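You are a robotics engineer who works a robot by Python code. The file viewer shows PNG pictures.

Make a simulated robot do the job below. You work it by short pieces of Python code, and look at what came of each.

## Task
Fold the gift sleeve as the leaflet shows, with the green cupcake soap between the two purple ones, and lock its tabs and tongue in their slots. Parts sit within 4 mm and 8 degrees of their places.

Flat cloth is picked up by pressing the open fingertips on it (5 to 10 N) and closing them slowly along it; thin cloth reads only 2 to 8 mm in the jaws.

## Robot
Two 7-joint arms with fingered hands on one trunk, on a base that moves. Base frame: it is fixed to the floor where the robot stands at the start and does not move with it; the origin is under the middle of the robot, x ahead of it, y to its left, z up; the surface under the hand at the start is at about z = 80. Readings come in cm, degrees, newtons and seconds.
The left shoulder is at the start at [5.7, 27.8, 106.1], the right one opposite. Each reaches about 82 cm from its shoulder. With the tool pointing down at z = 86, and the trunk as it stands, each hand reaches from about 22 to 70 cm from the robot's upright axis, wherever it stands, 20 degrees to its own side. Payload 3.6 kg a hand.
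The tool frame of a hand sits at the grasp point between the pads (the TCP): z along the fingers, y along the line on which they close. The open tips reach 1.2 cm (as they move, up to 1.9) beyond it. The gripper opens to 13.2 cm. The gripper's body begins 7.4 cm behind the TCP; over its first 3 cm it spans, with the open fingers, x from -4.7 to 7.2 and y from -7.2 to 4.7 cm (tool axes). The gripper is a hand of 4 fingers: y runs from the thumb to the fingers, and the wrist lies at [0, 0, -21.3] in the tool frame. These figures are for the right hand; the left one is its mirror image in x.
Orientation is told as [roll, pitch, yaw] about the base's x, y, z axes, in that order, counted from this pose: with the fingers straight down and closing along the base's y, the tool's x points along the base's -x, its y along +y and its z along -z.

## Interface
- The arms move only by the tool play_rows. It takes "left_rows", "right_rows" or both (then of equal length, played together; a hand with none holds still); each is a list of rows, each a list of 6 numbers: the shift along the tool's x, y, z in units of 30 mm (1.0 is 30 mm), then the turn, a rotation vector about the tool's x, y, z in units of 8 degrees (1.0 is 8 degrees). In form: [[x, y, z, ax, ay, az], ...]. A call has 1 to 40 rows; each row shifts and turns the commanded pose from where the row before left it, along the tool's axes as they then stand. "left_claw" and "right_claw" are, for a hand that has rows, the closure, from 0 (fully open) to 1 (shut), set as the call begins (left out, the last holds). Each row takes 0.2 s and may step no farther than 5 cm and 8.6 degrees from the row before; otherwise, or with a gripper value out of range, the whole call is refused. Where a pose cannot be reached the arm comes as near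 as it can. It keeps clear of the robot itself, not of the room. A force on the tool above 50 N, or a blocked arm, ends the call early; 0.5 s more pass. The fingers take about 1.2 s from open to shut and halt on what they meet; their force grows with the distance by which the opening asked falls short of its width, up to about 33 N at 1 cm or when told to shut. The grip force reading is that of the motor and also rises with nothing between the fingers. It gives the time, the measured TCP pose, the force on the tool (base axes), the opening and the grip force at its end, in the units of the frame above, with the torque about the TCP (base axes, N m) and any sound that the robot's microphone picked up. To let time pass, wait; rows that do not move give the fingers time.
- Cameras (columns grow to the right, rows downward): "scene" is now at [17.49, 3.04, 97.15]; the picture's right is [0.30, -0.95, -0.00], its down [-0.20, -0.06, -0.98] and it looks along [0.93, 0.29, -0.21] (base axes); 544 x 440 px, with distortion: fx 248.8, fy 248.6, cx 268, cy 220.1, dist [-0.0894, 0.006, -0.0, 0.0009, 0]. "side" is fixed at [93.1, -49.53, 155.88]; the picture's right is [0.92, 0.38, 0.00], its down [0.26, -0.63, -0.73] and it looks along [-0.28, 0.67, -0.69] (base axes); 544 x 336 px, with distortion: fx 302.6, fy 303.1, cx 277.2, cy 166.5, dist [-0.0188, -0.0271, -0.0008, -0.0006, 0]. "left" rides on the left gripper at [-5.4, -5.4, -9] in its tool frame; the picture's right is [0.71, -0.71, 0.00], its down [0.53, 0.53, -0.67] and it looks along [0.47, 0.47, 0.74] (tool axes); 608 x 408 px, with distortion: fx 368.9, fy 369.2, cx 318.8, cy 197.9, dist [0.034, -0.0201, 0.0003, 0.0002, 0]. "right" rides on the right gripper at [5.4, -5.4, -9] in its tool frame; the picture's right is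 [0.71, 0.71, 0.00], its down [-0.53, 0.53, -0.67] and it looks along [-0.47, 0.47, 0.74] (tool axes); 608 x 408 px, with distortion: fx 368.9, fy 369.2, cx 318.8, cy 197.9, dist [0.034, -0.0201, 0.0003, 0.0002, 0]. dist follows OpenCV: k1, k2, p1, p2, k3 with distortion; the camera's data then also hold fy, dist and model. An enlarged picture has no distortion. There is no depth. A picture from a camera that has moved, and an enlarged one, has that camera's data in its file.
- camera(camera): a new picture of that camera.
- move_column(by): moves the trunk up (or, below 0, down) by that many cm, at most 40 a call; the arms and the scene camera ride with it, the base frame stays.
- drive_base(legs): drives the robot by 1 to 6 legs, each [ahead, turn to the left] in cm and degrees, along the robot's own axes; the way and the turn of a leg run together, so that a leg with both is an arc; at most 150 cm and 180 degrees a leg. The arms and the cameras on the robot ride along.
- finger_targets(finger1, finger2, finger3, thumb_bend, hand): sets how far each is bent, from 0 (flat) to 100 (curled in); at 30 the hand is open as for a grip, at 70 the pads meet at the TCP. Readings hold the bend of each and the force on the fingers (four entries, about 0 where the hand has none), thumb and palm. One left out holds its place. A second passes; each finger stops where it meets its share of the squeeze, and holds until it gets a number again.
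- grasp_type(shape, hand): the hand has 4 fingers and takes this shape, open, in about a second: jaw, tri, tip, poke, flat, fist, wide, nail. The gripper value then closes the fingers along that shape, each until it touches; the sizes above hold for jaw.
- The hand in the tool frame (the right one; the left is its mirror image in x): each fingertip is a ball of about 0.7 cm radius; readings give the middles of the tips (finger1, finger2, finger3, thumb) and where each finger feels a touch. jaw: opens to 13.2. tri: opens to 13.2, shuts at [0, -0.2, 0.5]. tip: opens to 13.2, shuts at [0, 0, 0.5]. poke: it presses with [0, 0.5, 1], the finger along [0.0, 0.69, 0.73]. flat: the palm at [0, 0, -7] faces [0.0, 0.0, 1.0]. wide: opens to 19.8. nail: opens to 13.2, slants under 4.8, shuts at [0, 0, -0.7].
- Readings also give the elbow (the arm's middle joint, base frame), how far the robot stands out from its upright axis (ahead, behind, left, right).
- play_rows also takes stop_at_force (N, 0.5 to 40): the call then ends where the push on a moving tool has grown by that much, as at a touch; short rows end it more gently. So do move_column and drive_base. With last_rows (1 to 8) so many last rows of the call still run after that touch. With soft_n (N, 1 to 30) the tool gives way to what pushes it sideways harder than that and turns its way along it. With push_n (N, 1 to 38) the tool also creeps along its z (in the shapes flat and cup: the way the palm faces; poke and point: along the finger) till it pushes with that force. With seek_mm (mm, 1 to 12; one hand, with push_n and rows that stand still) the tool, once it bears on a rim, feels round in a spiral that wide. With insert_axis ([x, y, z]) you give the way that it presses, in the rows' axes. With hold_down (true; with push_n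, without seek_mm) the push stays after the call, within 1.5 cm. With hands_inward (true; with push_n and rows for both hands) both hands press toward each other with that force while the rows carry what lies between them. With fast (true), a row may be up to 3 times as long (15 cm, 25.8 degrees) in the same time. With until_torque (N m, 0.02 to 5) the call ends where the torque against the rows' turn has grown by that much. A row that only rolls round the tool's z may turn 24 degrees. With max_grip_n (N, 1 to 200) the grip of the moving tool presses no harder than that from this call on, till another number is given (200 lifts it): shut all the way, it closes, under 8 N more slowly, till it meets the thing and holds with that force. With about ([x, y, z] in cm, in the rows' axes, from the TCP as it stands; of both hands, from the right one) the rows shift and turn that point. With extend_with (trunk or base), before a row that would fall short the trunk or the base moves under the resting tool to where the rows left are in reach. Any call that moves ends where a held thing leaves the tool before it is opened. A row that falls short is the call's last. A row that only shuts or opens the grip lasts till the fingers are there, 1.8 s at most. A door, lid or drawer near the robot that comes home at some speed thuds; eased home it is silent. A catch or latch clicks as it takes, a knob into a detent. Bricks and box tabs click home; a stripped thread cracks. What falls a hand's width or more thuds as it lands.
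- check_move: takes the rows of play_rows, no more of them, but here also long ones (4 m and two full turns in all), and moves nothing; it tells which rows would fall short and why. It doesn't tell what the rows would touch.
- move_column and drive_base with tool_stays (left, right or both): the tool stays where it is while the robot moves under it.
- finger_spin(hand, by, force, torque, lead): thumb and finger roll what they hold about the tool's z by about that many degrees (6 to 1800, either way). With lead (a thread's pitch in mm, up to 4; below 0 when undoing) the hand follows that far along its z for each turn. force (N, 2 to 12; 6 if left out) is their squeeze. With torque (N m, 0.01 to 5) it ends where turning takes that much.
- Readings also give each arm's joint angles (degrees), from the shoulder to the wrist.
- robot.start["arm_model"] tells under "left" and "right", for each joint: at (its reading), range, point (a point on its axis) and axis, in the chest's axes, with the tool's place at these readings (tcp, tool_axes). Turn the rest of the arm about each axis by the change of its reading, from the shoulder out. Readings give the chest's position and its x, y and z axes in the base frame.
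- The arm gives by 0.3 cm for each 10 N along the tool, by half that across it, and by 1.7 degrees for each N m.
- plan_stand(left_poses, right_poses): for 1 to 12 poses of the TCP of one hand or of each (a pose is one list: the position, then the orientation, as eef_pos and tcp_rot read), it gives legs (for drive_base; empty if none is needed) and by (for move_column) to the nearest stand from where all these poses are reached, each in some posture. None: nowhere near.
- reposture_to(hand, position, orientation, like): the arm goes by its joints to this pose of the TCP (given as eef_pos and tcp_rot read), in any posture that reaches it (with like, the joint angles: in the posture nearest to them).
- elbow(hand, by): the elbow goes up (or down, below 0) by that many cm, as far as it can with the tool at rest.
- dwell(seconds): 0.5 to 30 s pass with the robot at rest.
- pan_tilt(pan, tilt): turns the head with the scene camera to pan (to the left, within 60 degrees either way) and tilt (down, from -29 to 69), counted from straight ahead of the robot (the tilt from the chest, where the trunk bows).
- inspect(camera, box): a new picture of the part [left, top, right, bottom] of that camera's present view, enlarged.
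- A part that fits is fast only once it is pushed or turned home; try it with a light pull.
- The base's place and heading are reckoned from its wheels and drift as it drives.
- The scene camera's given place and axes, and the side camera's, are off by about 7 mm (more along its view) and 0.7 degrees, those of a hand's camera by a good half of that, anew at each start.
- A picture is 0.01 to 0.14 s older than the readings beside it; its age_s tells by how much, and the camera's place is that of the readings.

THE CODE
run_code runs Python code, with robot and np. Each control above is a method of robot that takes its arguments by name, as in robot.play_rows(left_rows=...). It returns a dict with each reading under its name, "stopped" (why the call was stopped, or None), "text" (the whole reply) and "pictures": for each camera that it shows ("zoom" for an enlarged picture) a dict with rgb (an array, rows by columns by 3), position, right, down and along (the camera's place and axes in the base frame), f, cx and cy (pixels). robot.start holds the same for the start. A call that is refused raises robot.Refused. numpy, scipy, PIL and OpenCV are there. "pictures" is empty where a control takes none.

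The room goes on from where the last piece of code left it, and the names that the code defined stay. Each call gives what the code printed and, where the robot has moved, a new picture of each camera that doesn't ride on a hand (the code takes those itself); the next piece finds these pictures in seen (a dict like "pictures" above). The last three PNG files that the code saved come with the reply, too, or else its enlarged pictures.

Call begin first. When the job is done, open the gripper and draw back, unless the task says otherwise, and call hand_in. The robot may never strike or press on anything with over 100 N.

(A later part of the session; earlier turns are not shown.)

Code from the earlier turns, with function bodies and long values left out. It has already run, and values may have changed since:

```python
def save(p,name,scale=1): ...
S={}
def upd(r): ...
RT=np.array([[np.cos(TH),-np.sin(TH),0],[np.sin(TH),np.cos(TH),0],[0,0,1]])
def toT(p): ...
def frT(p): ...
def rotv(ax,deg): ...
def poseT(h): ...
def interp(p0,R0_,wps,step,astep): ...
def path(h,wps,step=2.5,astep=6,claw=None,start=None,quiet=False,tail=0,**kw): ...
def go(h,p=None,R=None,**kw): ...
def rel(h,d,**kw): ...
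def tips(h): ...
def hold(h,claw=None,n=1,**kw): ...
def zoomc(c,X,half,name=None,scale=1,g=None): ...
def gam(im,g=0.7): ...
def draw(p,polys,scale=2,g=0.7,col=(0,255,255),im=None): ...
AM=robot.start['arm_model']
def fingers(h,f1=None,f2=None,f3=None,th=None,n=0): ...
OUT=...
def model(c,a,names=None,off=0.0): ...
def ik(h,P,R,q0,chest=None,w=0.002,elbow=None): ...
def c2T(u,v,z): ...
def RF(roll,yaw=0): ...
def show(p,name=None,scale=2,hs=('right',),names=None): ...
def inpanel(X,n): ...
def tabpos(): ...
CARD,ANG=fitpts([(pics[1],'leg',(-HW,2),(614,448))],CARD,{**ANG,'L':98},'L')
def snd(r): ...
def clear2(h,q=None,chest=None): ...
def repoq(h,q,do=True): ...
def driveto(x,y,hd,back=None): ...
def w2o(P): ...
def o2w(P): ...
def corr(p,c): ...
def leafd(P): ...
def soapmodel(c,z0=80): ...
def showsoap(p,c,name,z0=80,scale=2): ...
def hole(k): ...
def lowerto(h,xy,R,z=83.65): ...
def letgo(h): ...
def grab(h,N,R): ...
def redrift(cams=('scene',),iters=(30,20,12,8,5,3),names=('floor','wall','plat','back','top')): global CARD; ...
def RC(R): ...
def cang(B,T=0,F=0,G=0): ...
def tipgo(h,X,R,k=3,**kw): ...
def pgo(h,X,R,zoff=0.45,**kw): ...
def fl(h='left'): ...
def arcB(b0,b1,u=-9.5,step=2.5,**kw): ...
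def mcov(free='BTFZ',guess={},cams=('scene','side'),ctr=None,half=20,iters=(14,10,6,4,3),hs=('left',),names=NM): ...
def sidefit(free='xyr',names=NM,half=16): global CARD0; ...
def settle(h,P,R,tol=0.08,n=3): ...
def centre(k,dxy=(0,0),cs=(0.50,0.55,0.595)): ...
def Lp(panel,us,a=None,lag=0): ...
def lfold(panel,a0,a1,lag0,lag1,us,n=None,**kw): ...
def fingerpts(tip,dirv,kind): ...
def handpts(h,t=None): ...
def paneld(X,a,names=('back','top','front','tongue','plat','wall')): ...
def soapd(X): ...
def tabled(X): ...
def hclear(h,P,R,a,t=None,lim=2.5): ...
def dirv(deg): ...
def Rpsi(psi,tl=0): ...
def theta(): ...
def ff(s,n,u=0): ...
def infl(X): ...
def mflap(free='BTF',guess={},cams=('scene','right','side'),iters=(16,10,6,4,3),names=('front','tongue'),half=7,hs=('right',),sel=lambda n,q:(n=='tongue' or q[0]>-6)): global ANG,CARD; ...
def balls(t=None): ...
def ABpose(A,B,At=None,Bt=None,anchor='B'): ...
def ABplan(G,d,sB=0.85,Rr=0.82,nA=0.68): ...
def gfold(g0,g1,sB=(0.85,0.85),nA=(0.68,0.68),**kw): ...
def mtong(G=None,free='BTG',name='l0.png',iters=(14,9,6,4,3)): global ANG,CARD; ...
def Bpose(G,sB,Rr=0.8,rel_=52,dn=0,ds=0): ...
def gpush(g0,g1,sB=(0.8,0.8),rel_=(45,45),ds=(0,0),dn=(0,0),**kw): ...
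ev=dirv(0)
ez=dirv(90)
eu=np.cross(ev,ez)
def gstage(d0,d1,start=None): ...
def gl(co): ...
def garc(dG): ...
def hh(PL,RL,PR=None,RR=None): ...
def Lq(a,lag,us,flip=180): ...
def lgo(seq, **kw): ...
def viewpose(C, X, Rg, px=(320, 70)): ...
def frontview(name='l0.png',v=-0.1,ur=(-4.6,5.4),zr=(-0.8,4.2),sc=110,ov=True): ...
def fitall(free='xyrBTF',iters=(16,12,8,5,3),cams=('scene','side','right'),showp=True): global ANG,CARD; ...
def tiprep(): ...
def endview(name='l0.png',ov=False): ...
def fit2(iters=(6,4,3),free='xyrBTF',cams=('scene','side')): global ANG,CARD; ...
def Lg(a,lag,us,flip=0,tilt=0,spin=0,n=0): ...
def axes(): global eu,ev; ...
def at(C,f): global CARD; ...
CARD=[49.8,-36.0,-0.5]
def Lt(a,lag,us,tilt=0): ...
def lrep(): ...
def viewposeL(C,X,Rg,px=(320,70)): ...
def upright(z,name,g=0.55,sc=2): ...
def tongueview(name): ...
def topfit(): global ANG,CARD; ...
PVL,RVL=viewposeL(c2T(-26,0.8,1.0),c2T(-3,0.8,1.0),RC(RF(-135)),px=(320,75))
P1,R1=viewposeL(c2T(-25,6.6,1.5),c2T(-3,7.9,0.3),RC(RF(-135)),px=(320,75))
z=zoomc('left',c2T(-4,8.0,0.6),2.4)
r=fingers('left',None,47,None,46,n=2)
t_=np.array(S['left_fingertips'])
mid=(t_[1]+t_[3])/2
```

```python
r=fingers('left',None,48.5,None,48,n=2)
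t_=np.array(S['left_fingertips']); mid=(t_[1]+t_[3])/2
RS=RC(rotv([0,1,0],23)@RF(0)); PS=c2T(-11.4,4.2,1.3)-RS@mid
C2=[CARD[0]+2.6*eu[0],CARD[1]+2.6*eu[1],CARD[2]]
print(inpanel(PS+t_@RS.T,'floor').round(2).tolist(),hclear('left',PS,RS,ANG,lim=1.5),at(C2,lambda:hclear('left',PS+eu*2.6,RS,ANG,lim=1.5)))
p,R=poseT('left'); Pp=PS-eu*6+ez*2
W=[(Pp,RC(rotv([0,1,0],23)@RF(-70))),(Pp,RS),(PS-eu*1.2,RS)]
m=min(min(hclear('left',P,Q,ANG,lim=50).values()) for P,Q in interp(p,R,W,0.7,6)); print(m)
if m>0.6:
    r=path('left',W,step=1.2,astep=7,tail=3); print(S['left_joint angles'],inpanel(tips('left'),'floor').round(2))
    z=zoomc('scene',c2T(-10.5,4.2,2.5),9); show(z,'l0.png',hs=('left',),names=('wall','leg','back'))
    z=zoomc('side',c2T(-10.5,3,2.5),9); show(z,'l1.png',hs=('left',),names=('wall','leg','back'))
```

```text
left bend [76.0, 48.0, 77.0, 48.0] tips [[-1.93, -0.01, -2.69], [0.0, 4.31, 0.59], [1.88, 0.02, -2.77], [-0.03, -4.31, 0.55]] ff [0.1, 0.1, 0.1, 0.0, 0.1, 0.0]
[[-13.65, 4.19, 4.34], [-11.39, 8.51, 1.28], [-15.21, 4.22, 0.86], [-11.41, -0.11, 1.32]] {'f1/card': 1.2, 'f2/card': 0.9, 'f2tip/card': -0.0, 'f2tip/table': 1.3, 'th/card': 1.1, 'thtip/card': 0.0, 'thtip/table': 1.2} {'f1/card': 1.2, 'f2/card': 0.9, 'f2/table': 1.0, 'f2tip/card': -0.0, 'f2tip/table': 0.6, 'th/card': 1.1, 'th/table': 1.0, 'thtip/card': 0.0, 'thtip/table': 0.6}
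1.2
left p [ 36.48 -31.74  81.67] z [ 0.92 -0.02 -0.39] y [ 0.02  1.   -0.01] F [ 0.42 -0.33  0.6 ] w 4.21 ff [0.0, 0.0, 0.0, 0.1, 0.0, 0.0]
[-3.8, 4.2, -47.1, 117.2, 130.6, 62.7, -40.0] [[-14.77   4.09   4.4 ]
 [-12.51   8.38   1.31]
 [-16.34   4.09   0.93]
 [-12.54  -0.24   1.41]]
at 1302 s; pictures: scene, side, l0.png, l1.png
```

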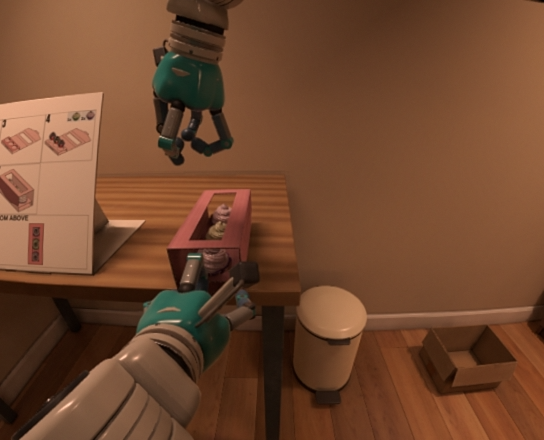

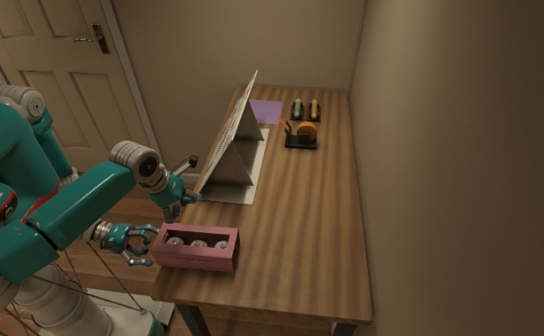

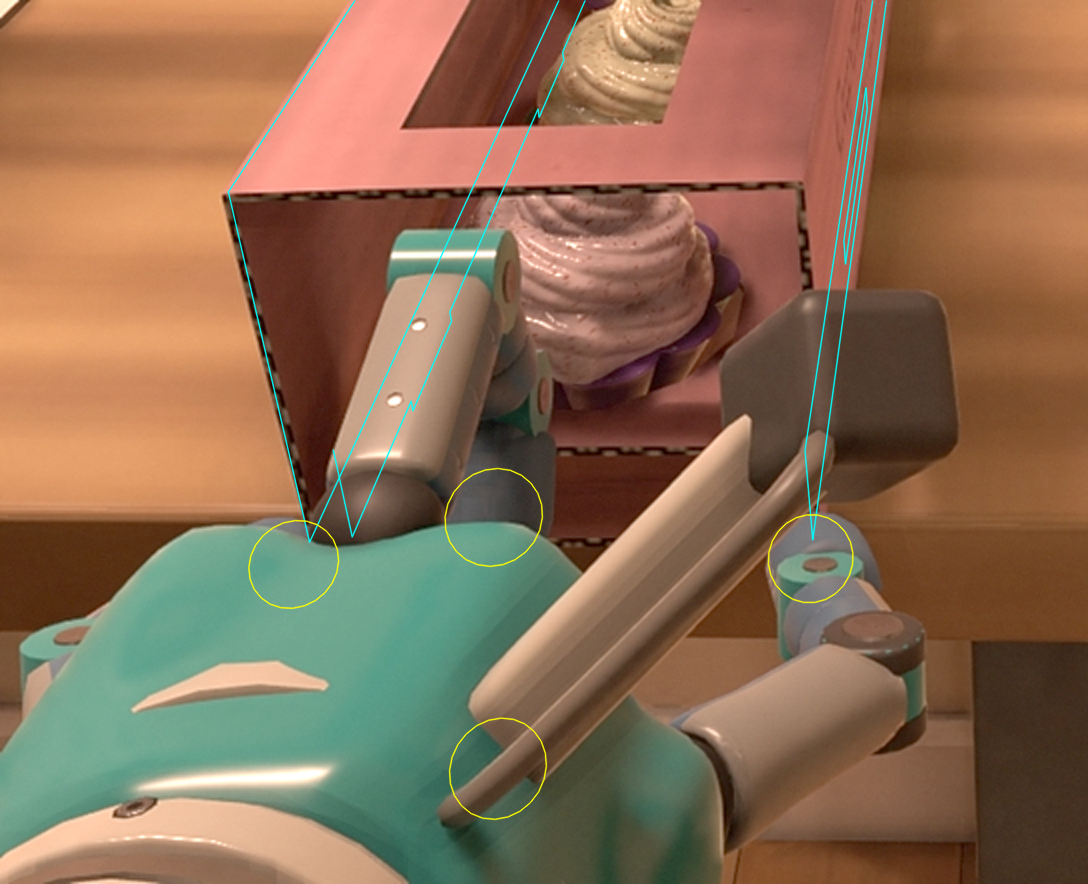

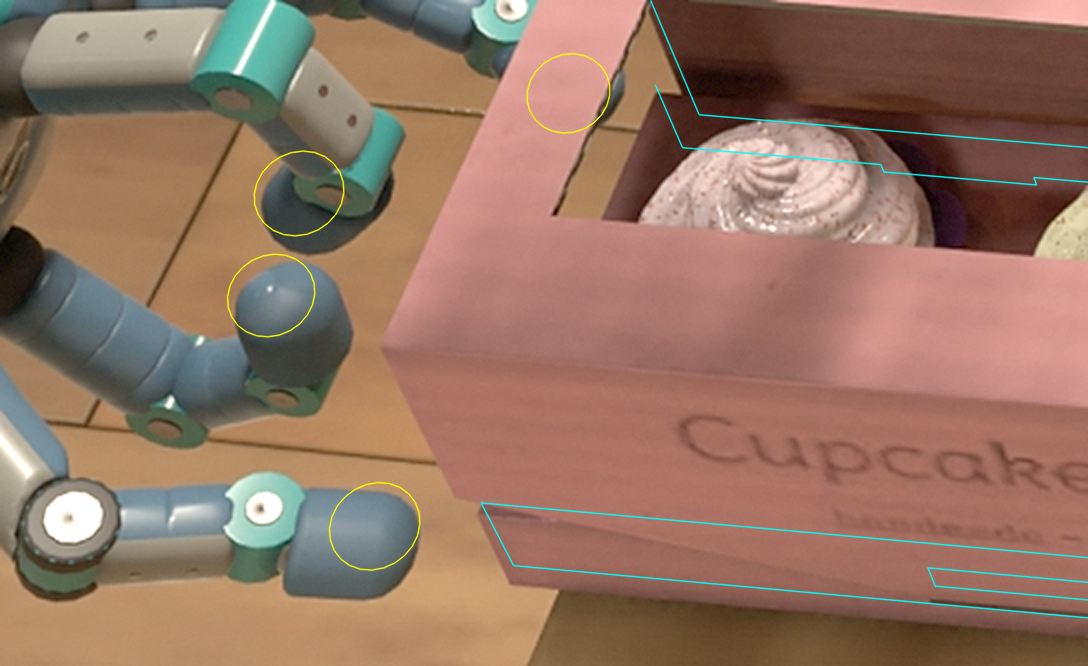

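```python
r=rel('left',ev*0.2,step=0.2,quiet=True)
r=rel('left',eu*3.6,step=0.15,tail=2,quiet=True,stop_at_force=3); print(r['stopped'],snd(r),S['left_finger forces'])
r=rel('left',-eu*7,step=0.8,tail=2,quiet=True); print(snd(r))
CARD[0]+=2.5; CARD[1]-=0.05
P_=fitall(free='xyr',iters=(25,15,8),showp=False,cams=('scene','side')); P_=fit2(iters=(8,5,3)); axes()
show(P_['side'],'l0.png',hs=(),names=('top','front','back','wall'))
```

```text
None [] [0.0, 0.1, 0.0, 0.0, 0.5, 0.0]
[]
fit [ 51.65 -35.97  -1.27] {'W': 90.5, 'P': 89.0, 'L': 90.5, 'Z': 0.0, 'B': 90.0, 'T': 89.0, 'F': 88.1, 'G': 91.0} n 478 med 0.85
fit [ 51.66 -36.09  -1.26] {'W': 90.5, 'P': 89.0, 'L': 90.5, 'Z': 0.0, 'B': 89.0, 'T': 90.1, 'F': 88.1, 'G': 91.0} n 497 med 0.49
tongue tip [[0.   0.85 1.12]] hinge [[-0.   -0.35  1.15]]
at 1310 s; pictures: scene, side, l1.png, l0.png
```

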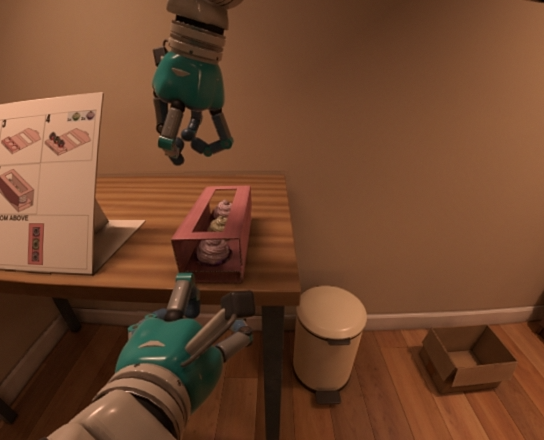

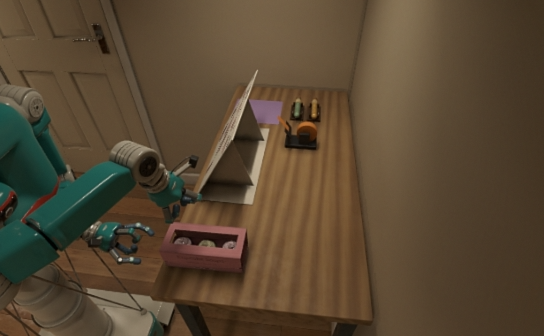

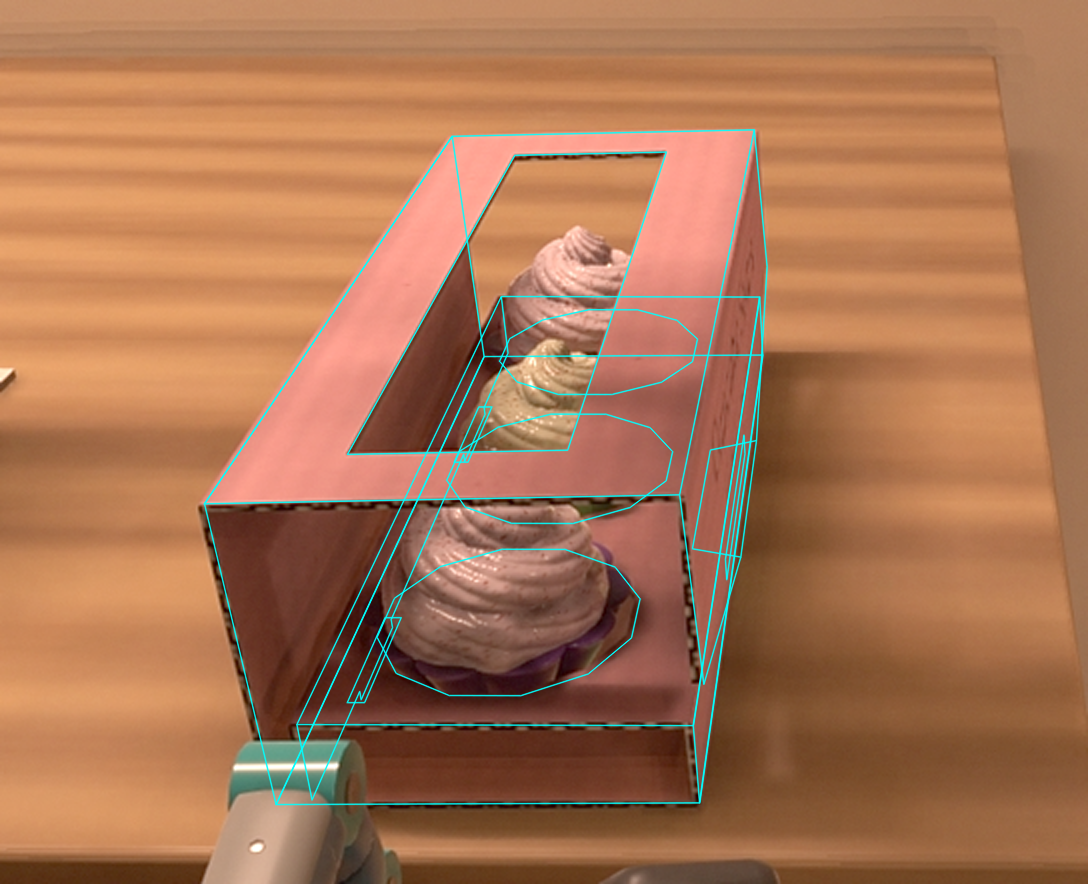

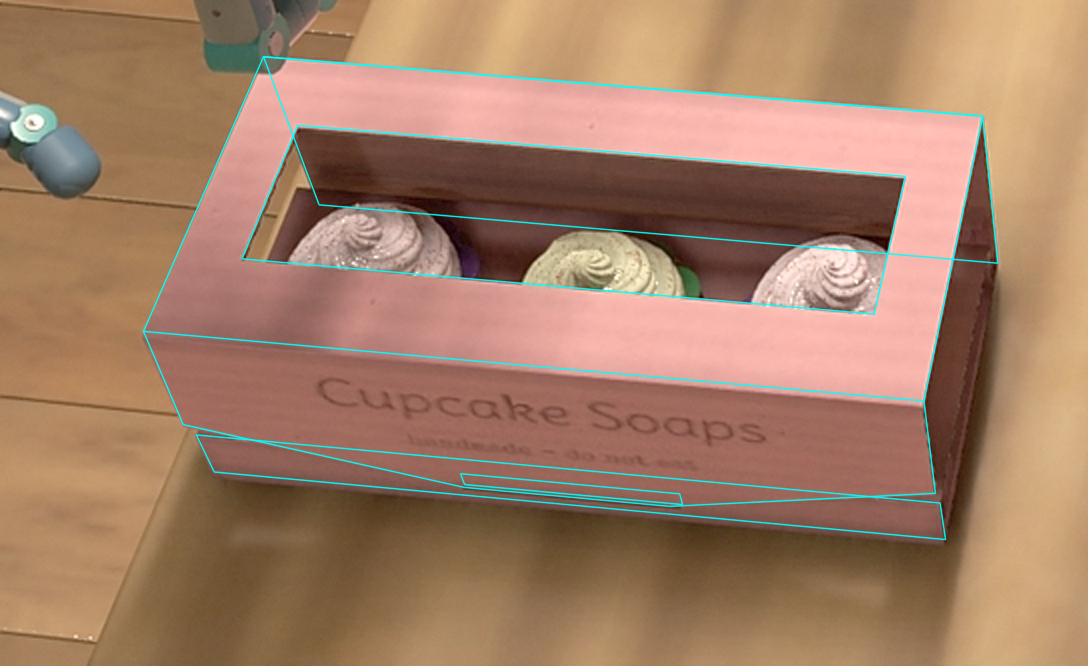

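```python
axes()
pL,RL=poseT('left'); pR,RR=poseT('right')
print(pL,RL,pR,RR)
P,R=viewposeL(c2T(-26,0.8,1.0),c2T(-3,0.8,1.0),RC(RF(-135)),px=(320,75))
print(P,R)
print(hclear('left',P,R,ANG))
print(hclear('left',pL,RL,ANG))
print(ANG)
```

```text
[ 33.11 -31.46  81.62] [[-0.39  0.02  0.92]
 [ 0.    1.   -0.02]
 [-0.92 -0.01 -0.39]] [ 46.93 -27.94  97.34] [[ 0.99 -0.02  0.15]
 [-0.06 -0.95  0.31]
 [ 0.13 -0.31 -0.94]]
[ 36.97 -35.    84.55] [[ 0.3   0.26  0.92]
 [ 0.7  -0.71 -0.02]
 [ 0.65  0.65 -0.4 ]]
{'f2tip/card': 2.5}
{}
{'W': 90.5, 'P': 89, 'L': 90.5, 'Z': 0, 'B': np.float64(88.95049407225807), 'T': np.float64(90.12095335892461), 'F': np.float64(88.08025899925455), 'G': 91}
at 1310 s; pictures: none, as the robot has not moved
```

```python
P,R=viewposeL(c2T(-28.5,0.8,1.0),c2T(-3,0.8,1.0),RC(RF(-135)),px=(320,75))
ok=True
for (p_,R_) in interp(pL,RL,[(P,R)],1.0,6):
    c=hclear('left',p_,R_,ANG,lim=2.0)
    if c: print(p_,c); ok=False
print(ok)
```

```text
True
at 1310 s; pictures: none, as the robot has not moved
```

```python
go('left',P,R,step=1.5,astep=5,stop_at_force=4)
z=tongueview('l0.png')
z2=zoomc('left',c2T(-5,3.5,3.5),8); upright(z2,'l2.png')
```

```text
left p [ 34.45 -34.92  84.48] z [ 0.92 -0.02 -0.39] y [ 0.26 -0.71  0.65] F [-0.17  0.47 -0.1 ] w 4.21 ff [0.0, 0.0, 0.0, 0.0, 0.0, 0.0]
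at 1316 s; pictures: scene, side, l0.png, l2.png
```

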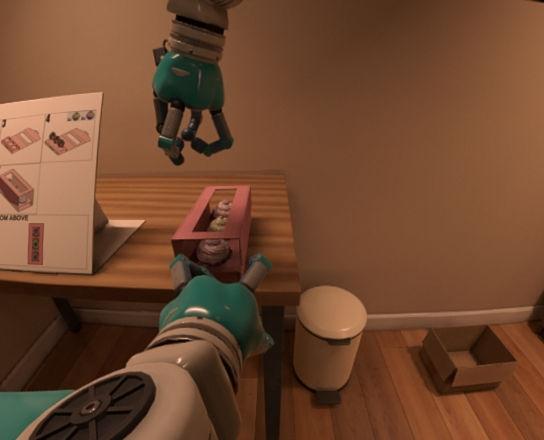

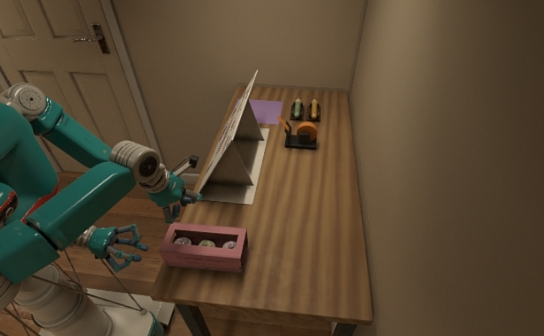

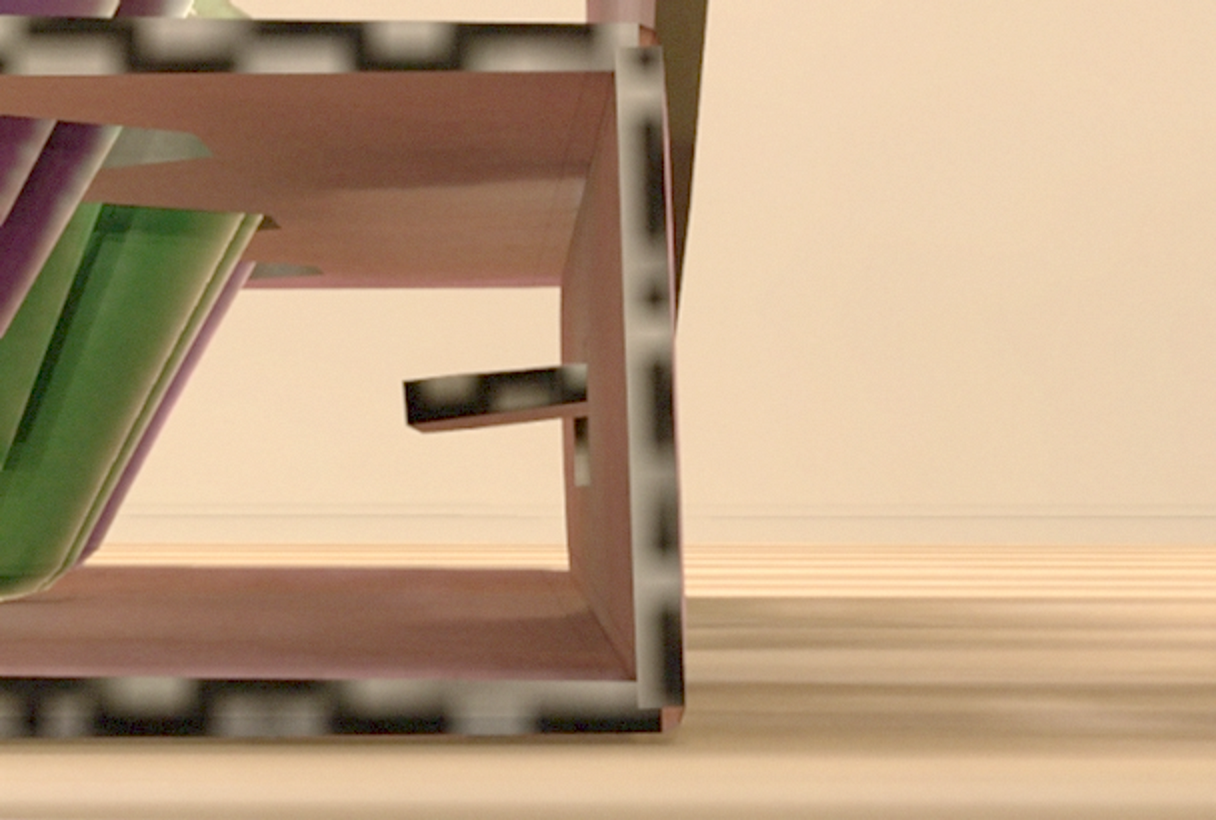

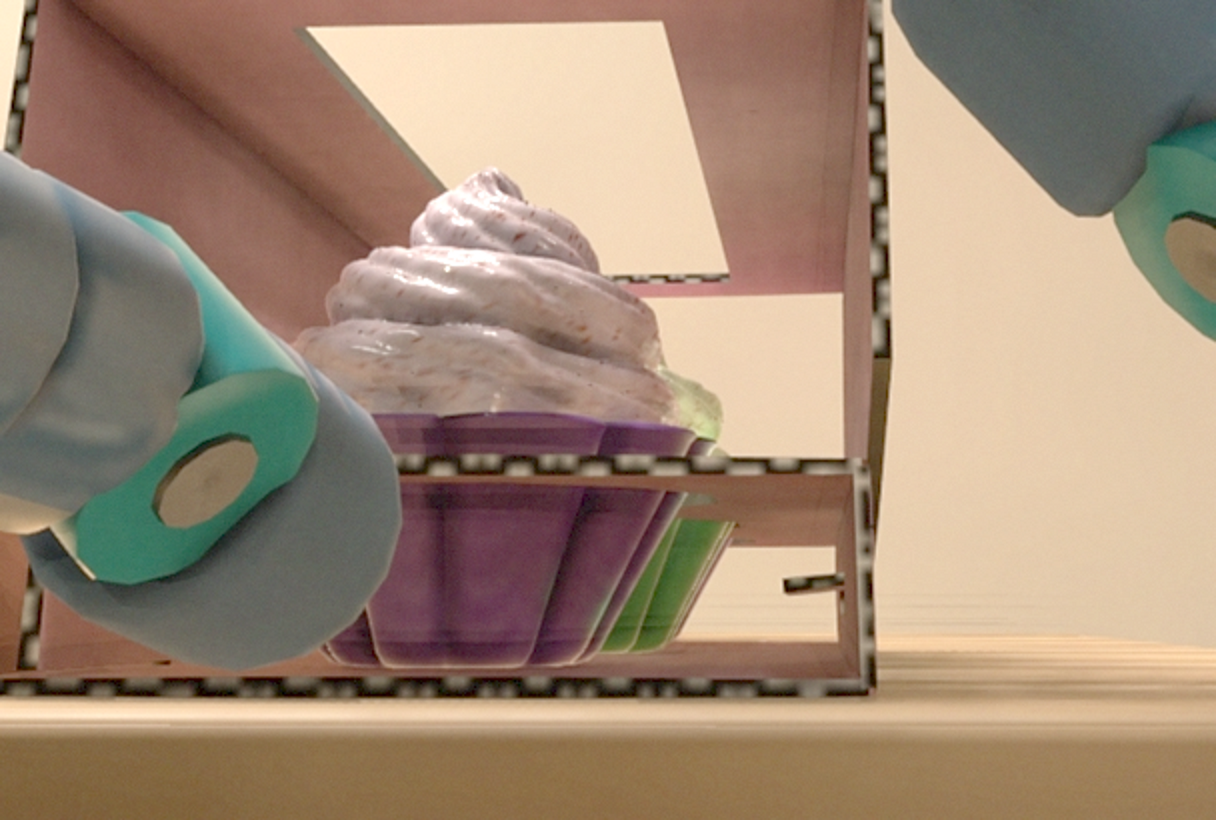

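```python
from PIL import Image
a=zoomc('side',c2T(-1,3,4),14); Image.fromarray(a['rgb']).save('l0.png')
b=zoomc('scene',c2T(-2,4,4),11); Image.fromarray(b['rgb']).save('l1.png')
r=robot.camera(camera='right'); Image.fromarray(r['pictures']['right']['rgb']).save('l2.png')
print(poseT('right'), S.keys())
```

```text
(array([ 46.94, -27.95,  97.34]), array([[ 0.99, -0.02,  0.15],
       [-0.06, -0.95,  0.31],
       [ 0.13, -0.31, -0.94]])) dict_keys(['stopped', 'time', 'left_eef_pos', 'left_tcp_rot', 'left_contact_force', 'left_torque', 'left_grip_width', 'left_grip_force', 'left_shape', 'left_bend', 'left_finger forces', 'left_fingertips', 'left_joint angles', 'left_elbow', 'right_eef_pos', 'right_tcp_rot', 'right_contact_force', 'right_torque', 'right_grip_width', 'right_grip_force', 'right_shape', 'right_bend', 'right_finger forces', 'right_fingertips', 'right_joint angles', 'right_elbow', 'trunk travel left (down, up)', 'robot x, y, heading', 'stands out', 'chest position', 'chest axes', 'head pan, tilt', 'arm_model', "right joints allow a turn about the tool's z of", "left joints allow a turn about the tool's z of", 'left_mean force', 'right_mean force', 'right hand out of reach, approached as far as the arm can', 'right_touch', 'stopped in row 7 (right hand)', 'stopped in row 10 (right hand)', 'stopped in row 3 (right hand)', 'left_touch', 'stopped in row 13 (left hand)', 'left_still pressing with', 'stopped in row 11 (left hand)', 'stopped in row 10 (left hand)', 'stopped in row 12 (right hand)', 'heard', 'stopped in row 8 (right hand)', 'right_still pressing with', 'stopped in row 9 (right hand)', 'stopped in row 11 (right hand)', 'stopped in row 15 (right hand)'])
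at 1316 s; pictures: l0.png, l1.png, l2.png
```

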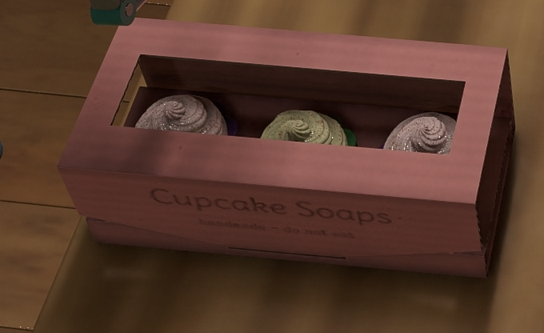

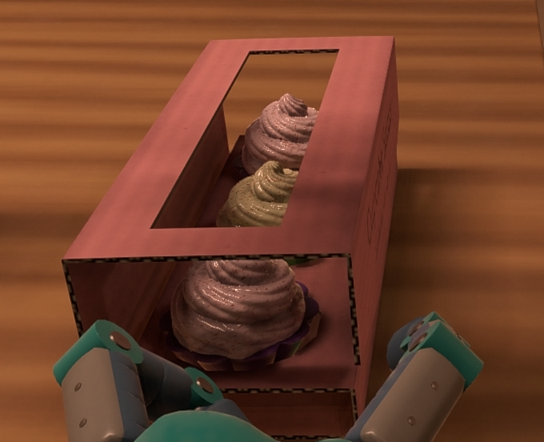

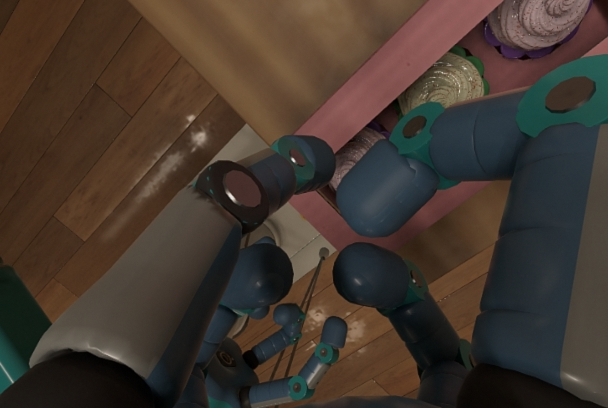

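```python
pR,RR=poseT('right')
cands=[]
for u in (6.8,3.5,0):
    C=c2T(u,4.5,29); X=c2T(u,4.5,3)
    P,R=viewpose(C,X,RR,px=(320,90))
    q,e=ik('right',frT(P),RT@R,S['right_joint angles'])
    print(u,P,R[:,2],np.round(q),round(e,2),hclear('right',P,R,ANG,lim=5))
    cands.append((P,R))
```

```text
6.8 [ 56.37 -33.83  97.69] [ 0.31  0.3  -0.9 ] [101. -13. -82.  11. -72.  46. -66.] 9.52 {}
3.5 [ 53.07 -33.76  97.69] [ 0.31  0.3  -0.9 ] [102. -14. -81.  11. -72.  50. -65.] 7.13 {}
0 [ 49.57 -33.68  97.69] [ 0.31  0.3  -0.9 ] [103. -14. -82.  11. -71.  55. -64.] 4.67 {}
at 1316 s; pictures: none, as the robot has not moved
```

```python
print(RT)
print(ik('right',frT(pR),RT@RR,S['right_joint angles']))
print(ik('right',pR,RR,S['right_joint angles']))
for roll in (-90,-60,-30,0,30,60,90,120,150,180):
    C=c2T(4,4.5,29); X=c2T(4,4.5,3)
    P,R=viewpose(C,X,rotv([0,0,1],roll)@RR,px=(320,90))
    q,e=ik('right',frT(P),RT@R,S['right_joint angles'])
    print(roll,P,R[:,2],np.round(q),round(e,2),hclear('right',P,R,ANG,lim=5))
```

```text
[[ 0.96 -0.28  0.  ]
 [ 0.28  0.96  0.  ]
 [ 0.    0.    1.  ]]
(array([105.33, -18.27, -83.59,  11.13, -64.76,  58.44, -58.58]), np.float64(6.612329820093967))
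(array([ 96.25,  10.02, -73.79,  60.53, -88.58,  69.93, -20.17]), np.float64(1.6425282326328026e-05))
-90 [ 53.67 -29.49  97.69] [ 0.3  -0.31 -0.9 ] [108. -23. -90.  12. -96.  59.  40.] 12.53 {}
-60 [ 52.85 -30.83  97.69] [ 0.41 -0.11 -0.9 ] [106. -22. -88.  11. -93.  54.  10.] 8.88 {}
-30 [ 52.82 -32.4   97.69] [ 0.42  0.11 -0.9 ] [104. -18. -85.  11. -84.  50. -26.] 6.93 {}
0 [ 53.57 -33.77  97.69] [ 0.31  0.3  -0.9 ] [102. -14. -81.  11. -72.  50. -65.] 7.49 {}
30 [ 54.91 -34.58  97.69] [ 0.11  0.41 -0.9 ] [ 100.  -11.  -80.   11.  -62.   53. -100.] 10.3 {}
60 [ 56.47 -34.62  97.69] [-0.11  0.42 -0.9 ] [ 100.   -9.  -78.   11.  -61.   58. -129.] 14.31 {}
90 [ 57.85 -33.87  97.69] [-0.3   0.31 -0.9 ] [ 100.  -10.  -71.   11.  -71.   63. -155.] 18.4 {}
120 [ 58.66 -32.53  97.69] [-0.41  0.11 -0.9 ] [ 100.  -11.  -63.   17.  -88.   67. -172.] 21.78 {}
150 [ 58.7  -30.96  97.69] [-0.42 -0.11 -0.9 ] [ 104.   -9.  -81.   32.  -90.   63. -172.] 25.32 {}
180 [ 57.95 -29.59  97.69] [-0.31 -0.3  -0.9 ] [108. -18. -91.  11. -77.  67. 121.] 22.76 {}
at 1316 s; pictures: none, as the robot has not moved
```

```python
for u in (6.8,0):
  for roll in (-60,-30,0,30):
    C=c2T(u,4.5,29); X=c2T(u,4.5,3)
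    P,R=viewpose(C,X,rotv([0,0,1],roll)@RR,px=(320,90))
    q,e=ik('right',P,R,S['right_joint angles'])
    print(u,roll,P,R[:,2],np.round(q),round(e,2),hclear('right',P,R,ANG,lim=5))
print(AM['right']['range'])
```

```text
6.8 -60 [ 55.65 -30.89  97.69] [ 0.41 -0.11 -0.9 ] [105. -15. -84.  11. -97.  75.  18.] 0.34 {}
6.8 -30 [ 55.62 -32.46  97.69] [ 0.42  0.11 -0.9 ] [ 100.    7.  -81.   49. -100.   68.    4.] 0.0 {}
6.8 0 [ 56.37 -33.83  97.69] [ 0.31  0.3  -0.9 ] [ 95.  13. -75.  50. -92.  64. -35.] 0.0 {}
6.8 30 [ 57.71 -34.65  97.69] [ 0.11  0.41 -0.9 ] [ 97.  -0. -65.  12. -78.  74. -93.] 0.11 {}
0 -60 [ 48.85 -30.74  97.69] [ 0.41 -0.11 -0.9 ] [ 104.    2.  -83.   56. -102.   82.   45.] 0.0 {}
0 -30 [ 48.82 -32.31  97.69] [ 0.42  0.11 -0.9 ] [  99.   14.  -80.   73. -105.   73.   21.] 0.0 {}
0 0 [ 49.57 -33.68  97.69] [ 0.31  0.3  -0.9 ] [ 94.  22. -76.  76. -98.  65. -16.] 0.0 {}
0 30 [ 50.91 -34.5   97.69] [ 0.11  0.41 -0.9 ] [ 90.  20. -69.  63. -85.  69. -63.] 0.0 {}
[[-66.0, 170.0], [-23.0, 147.0], [-147.0, 147.0], [2.0, 144.0], [-164.0, 164.0], [-115.0, 115.0], [-172.0, 172.0]]
at 1316 s; pictures: none, as the robot has not moved
```

```python
views={}
for k,u in ((0,0.0),(1,6.82)):
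    C=c2T(u,4.5,29); X=c2T(u,4.5,3)
    P,R=viewpose(C,X,RR,px=(320,90))
    r=go('right',P,R,step=1.5,astep=5,stop_at_force=4,tail=2)
    if r['stopped']: break
    views[k]=zoomc('right',c2T(u,4.5,3),6.5)
for k,z in views.items():
    im=draw(z,model(CARD,ANG,('plat','top')),2)
    save(im,f'l{k}.png')
```

```text
right p [ 49.69 -33.6   97.75] z [ 0.31  0.31 -0.9 ] y [ 0.04 -0.95 -0.31] F [ 0.05  0.51 -0.1 ] w 0.0 ff [0.0, 0.1, 0.0, 0.0, 0.0, 0.0]
right p [ 56.31 -33.86  97.66] z [ 0.3   0.31 -0.9 ] y [ 0.04 -0.95 -0.31] F [ 0.32  0.01 -0.3 ] w 0.0 ff [0.1, 0.1, 0.1, 0.0, 0.0, 0.0]
at 1323 s; pictures: scene, side, l0.png, l1.png
```

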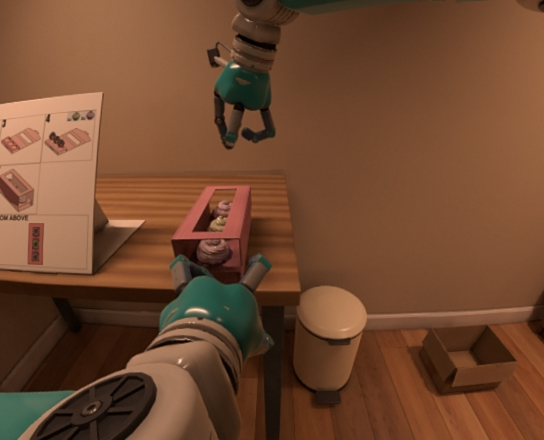

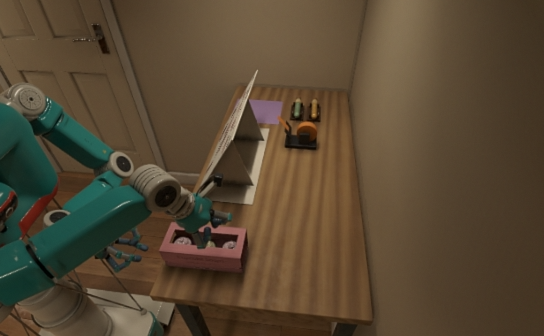

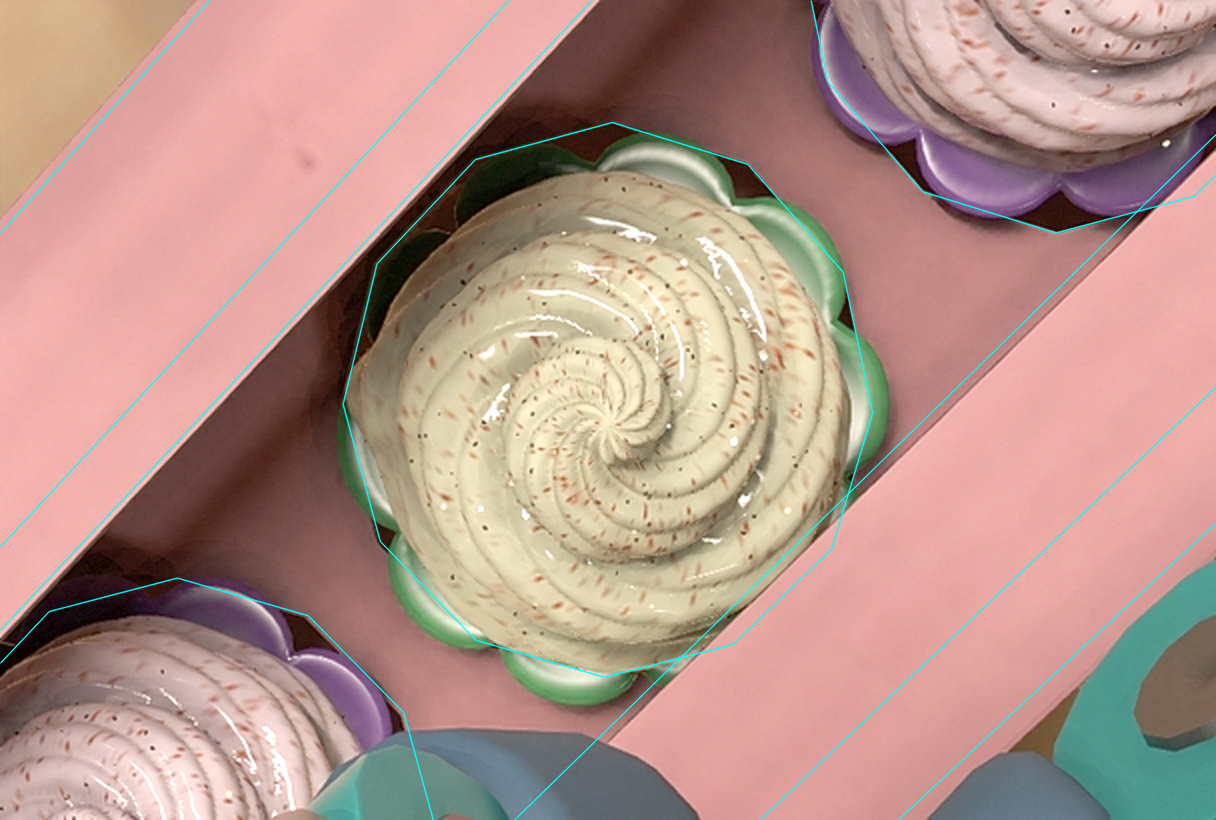

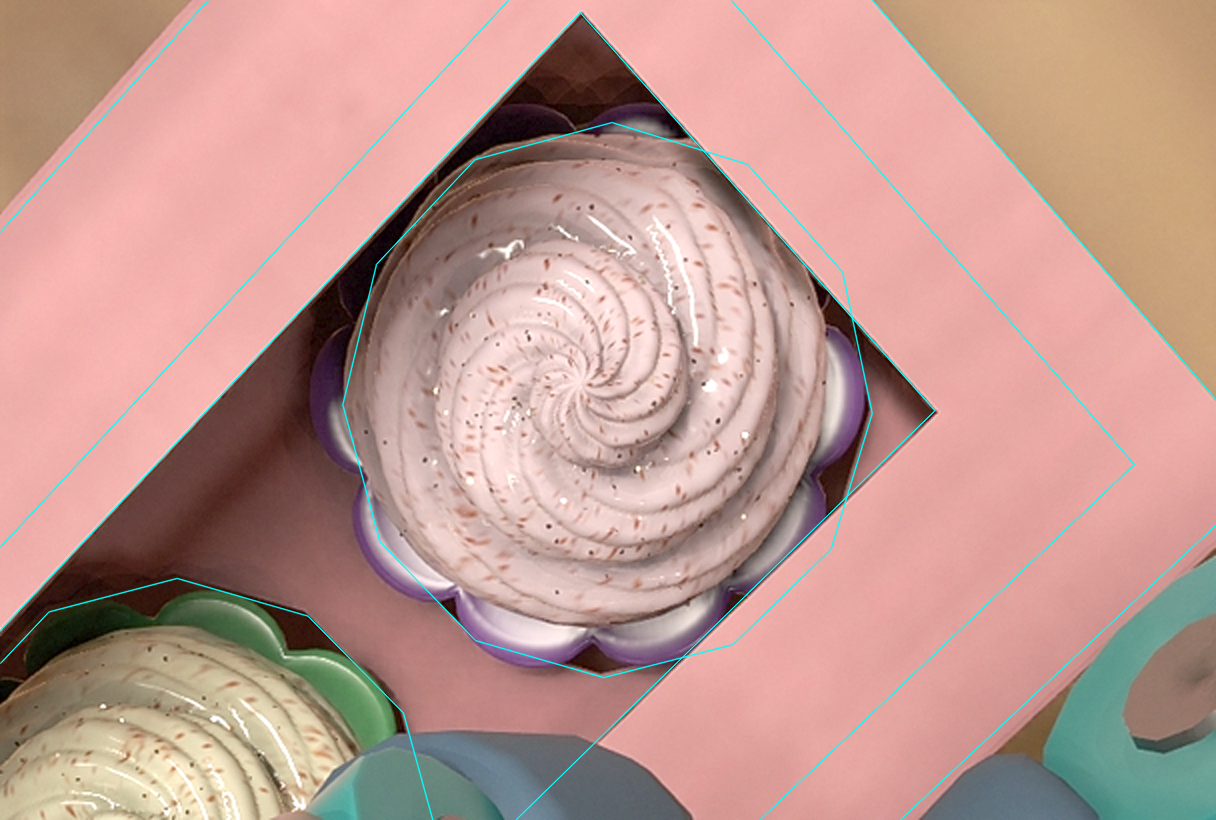

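```python
pR,RR=poseT('right'); pL,RL=poseT('left')
PR=np.array([44,-37,104.]); PL=pL-6*eu
print(ik('right',PR,RR,S['right_joint angles']), ik('left',PL,RL,S['left_joint angles']))
r=go('right',PR,RR,step=1.5,stop_at_force=4); print(r['stopped'])
r=go('left',PL,RL,step=1.5,stop_at_force=4); print(r['stopped'])
```

```text
(array([ 97.71,  32.56, -72.23,  94.41, -95.04,  71.04,  -6.74]), np.float64(0.0012565191870100643)) (array([  22.71,   15.05,  -80.96,  124.38,  133.79,  103.53, -151.  ]), np.float64(0.00019871731492020407))
right p [ 43.97 -36.97 103.93] z [ 0.31  0.31 -0.9 ] y [ 0.04 -0.95 -0.31] F [-0.47  0.87  0.2 ] w 0.0 ff [0.0, 0.0, 0.1, 0.0, 0.1, 0.1]
None
left p [ 28.81 -34.86  84.35] z [ 0.92 -0.02 -0.4 ] y [ 0.26 -0.71  0.65] F [-0.55  0.27  0.  ] w 4.21 ff [0.1, 0.1, 0.0, 0.0, 0.0, 0.0]
None
at 1331 s; pictures: scene, side
```

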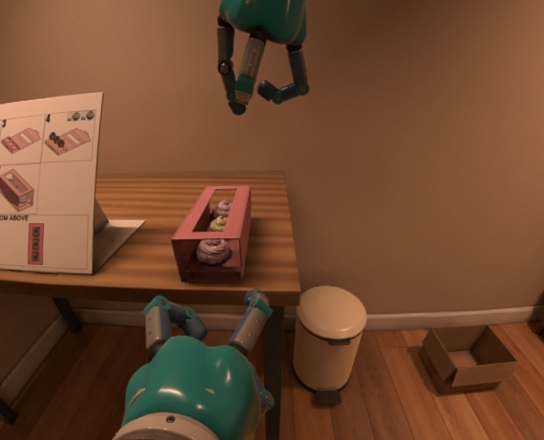

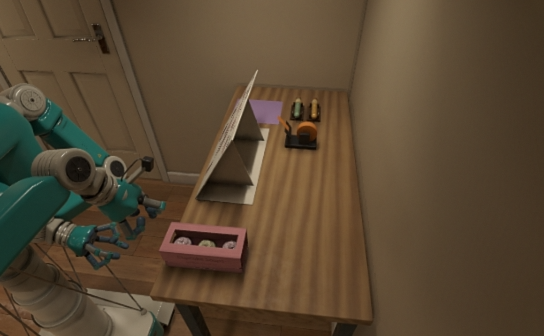

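```python
for h in ('right','left'):
    r=upd(robot.grasp_type(shape='jaw',hand=h)); print(h,r['stopped'],r[h+'_grip_width'],r[h+'_finger forces'],r.get('heard'))
r=upd(robot.dwell(seconds=10)); print(r.get('heard'))
P=fit2()
print(CARD,ANG)
z=tongueview('l0.png')
b=zoomc('scene',c2T(-2,4,4),13); Image.fromarray(gam(b['rgb'],0.7)).resize((1088,880)).save('l2.png')
```

```text
right None 12.8 [0.0, 0.0, 0.0, 0.1, 0.0, 0.0] None
left None 12.68 [0.0, 0.0, 0.0, 0.0, 0.0, 0.0] None
None
fit [ 51.66 -36.09  -1.29] {'W': 90.5, 'P': 89.0, 'L': 90.5, 'Z': 0.0, 'B': 89.0, 'T': 90.0, 'F': 88.1, 'G': 91.0} n 499 med 0.51
tongue tip [[-0.    0.83  1.13]] hinge [[ 0.   -0.36  1.17]]
[np.float64(51.65538877899127), np.float64(-36.08572130063406), np.float64(-1.2923001155072786)] {'W': 90.5, 'P': 89, 'L': 90.5, 'Z': 0, 'B': np.float64(88.9697916097495), 'T': np.float64(90.02081908872469), 'F': np.float64(88.07909395653869), 'G': 91}
at 1343 s; pictures: scene, side, l1.png, l0.png, l2.png
```

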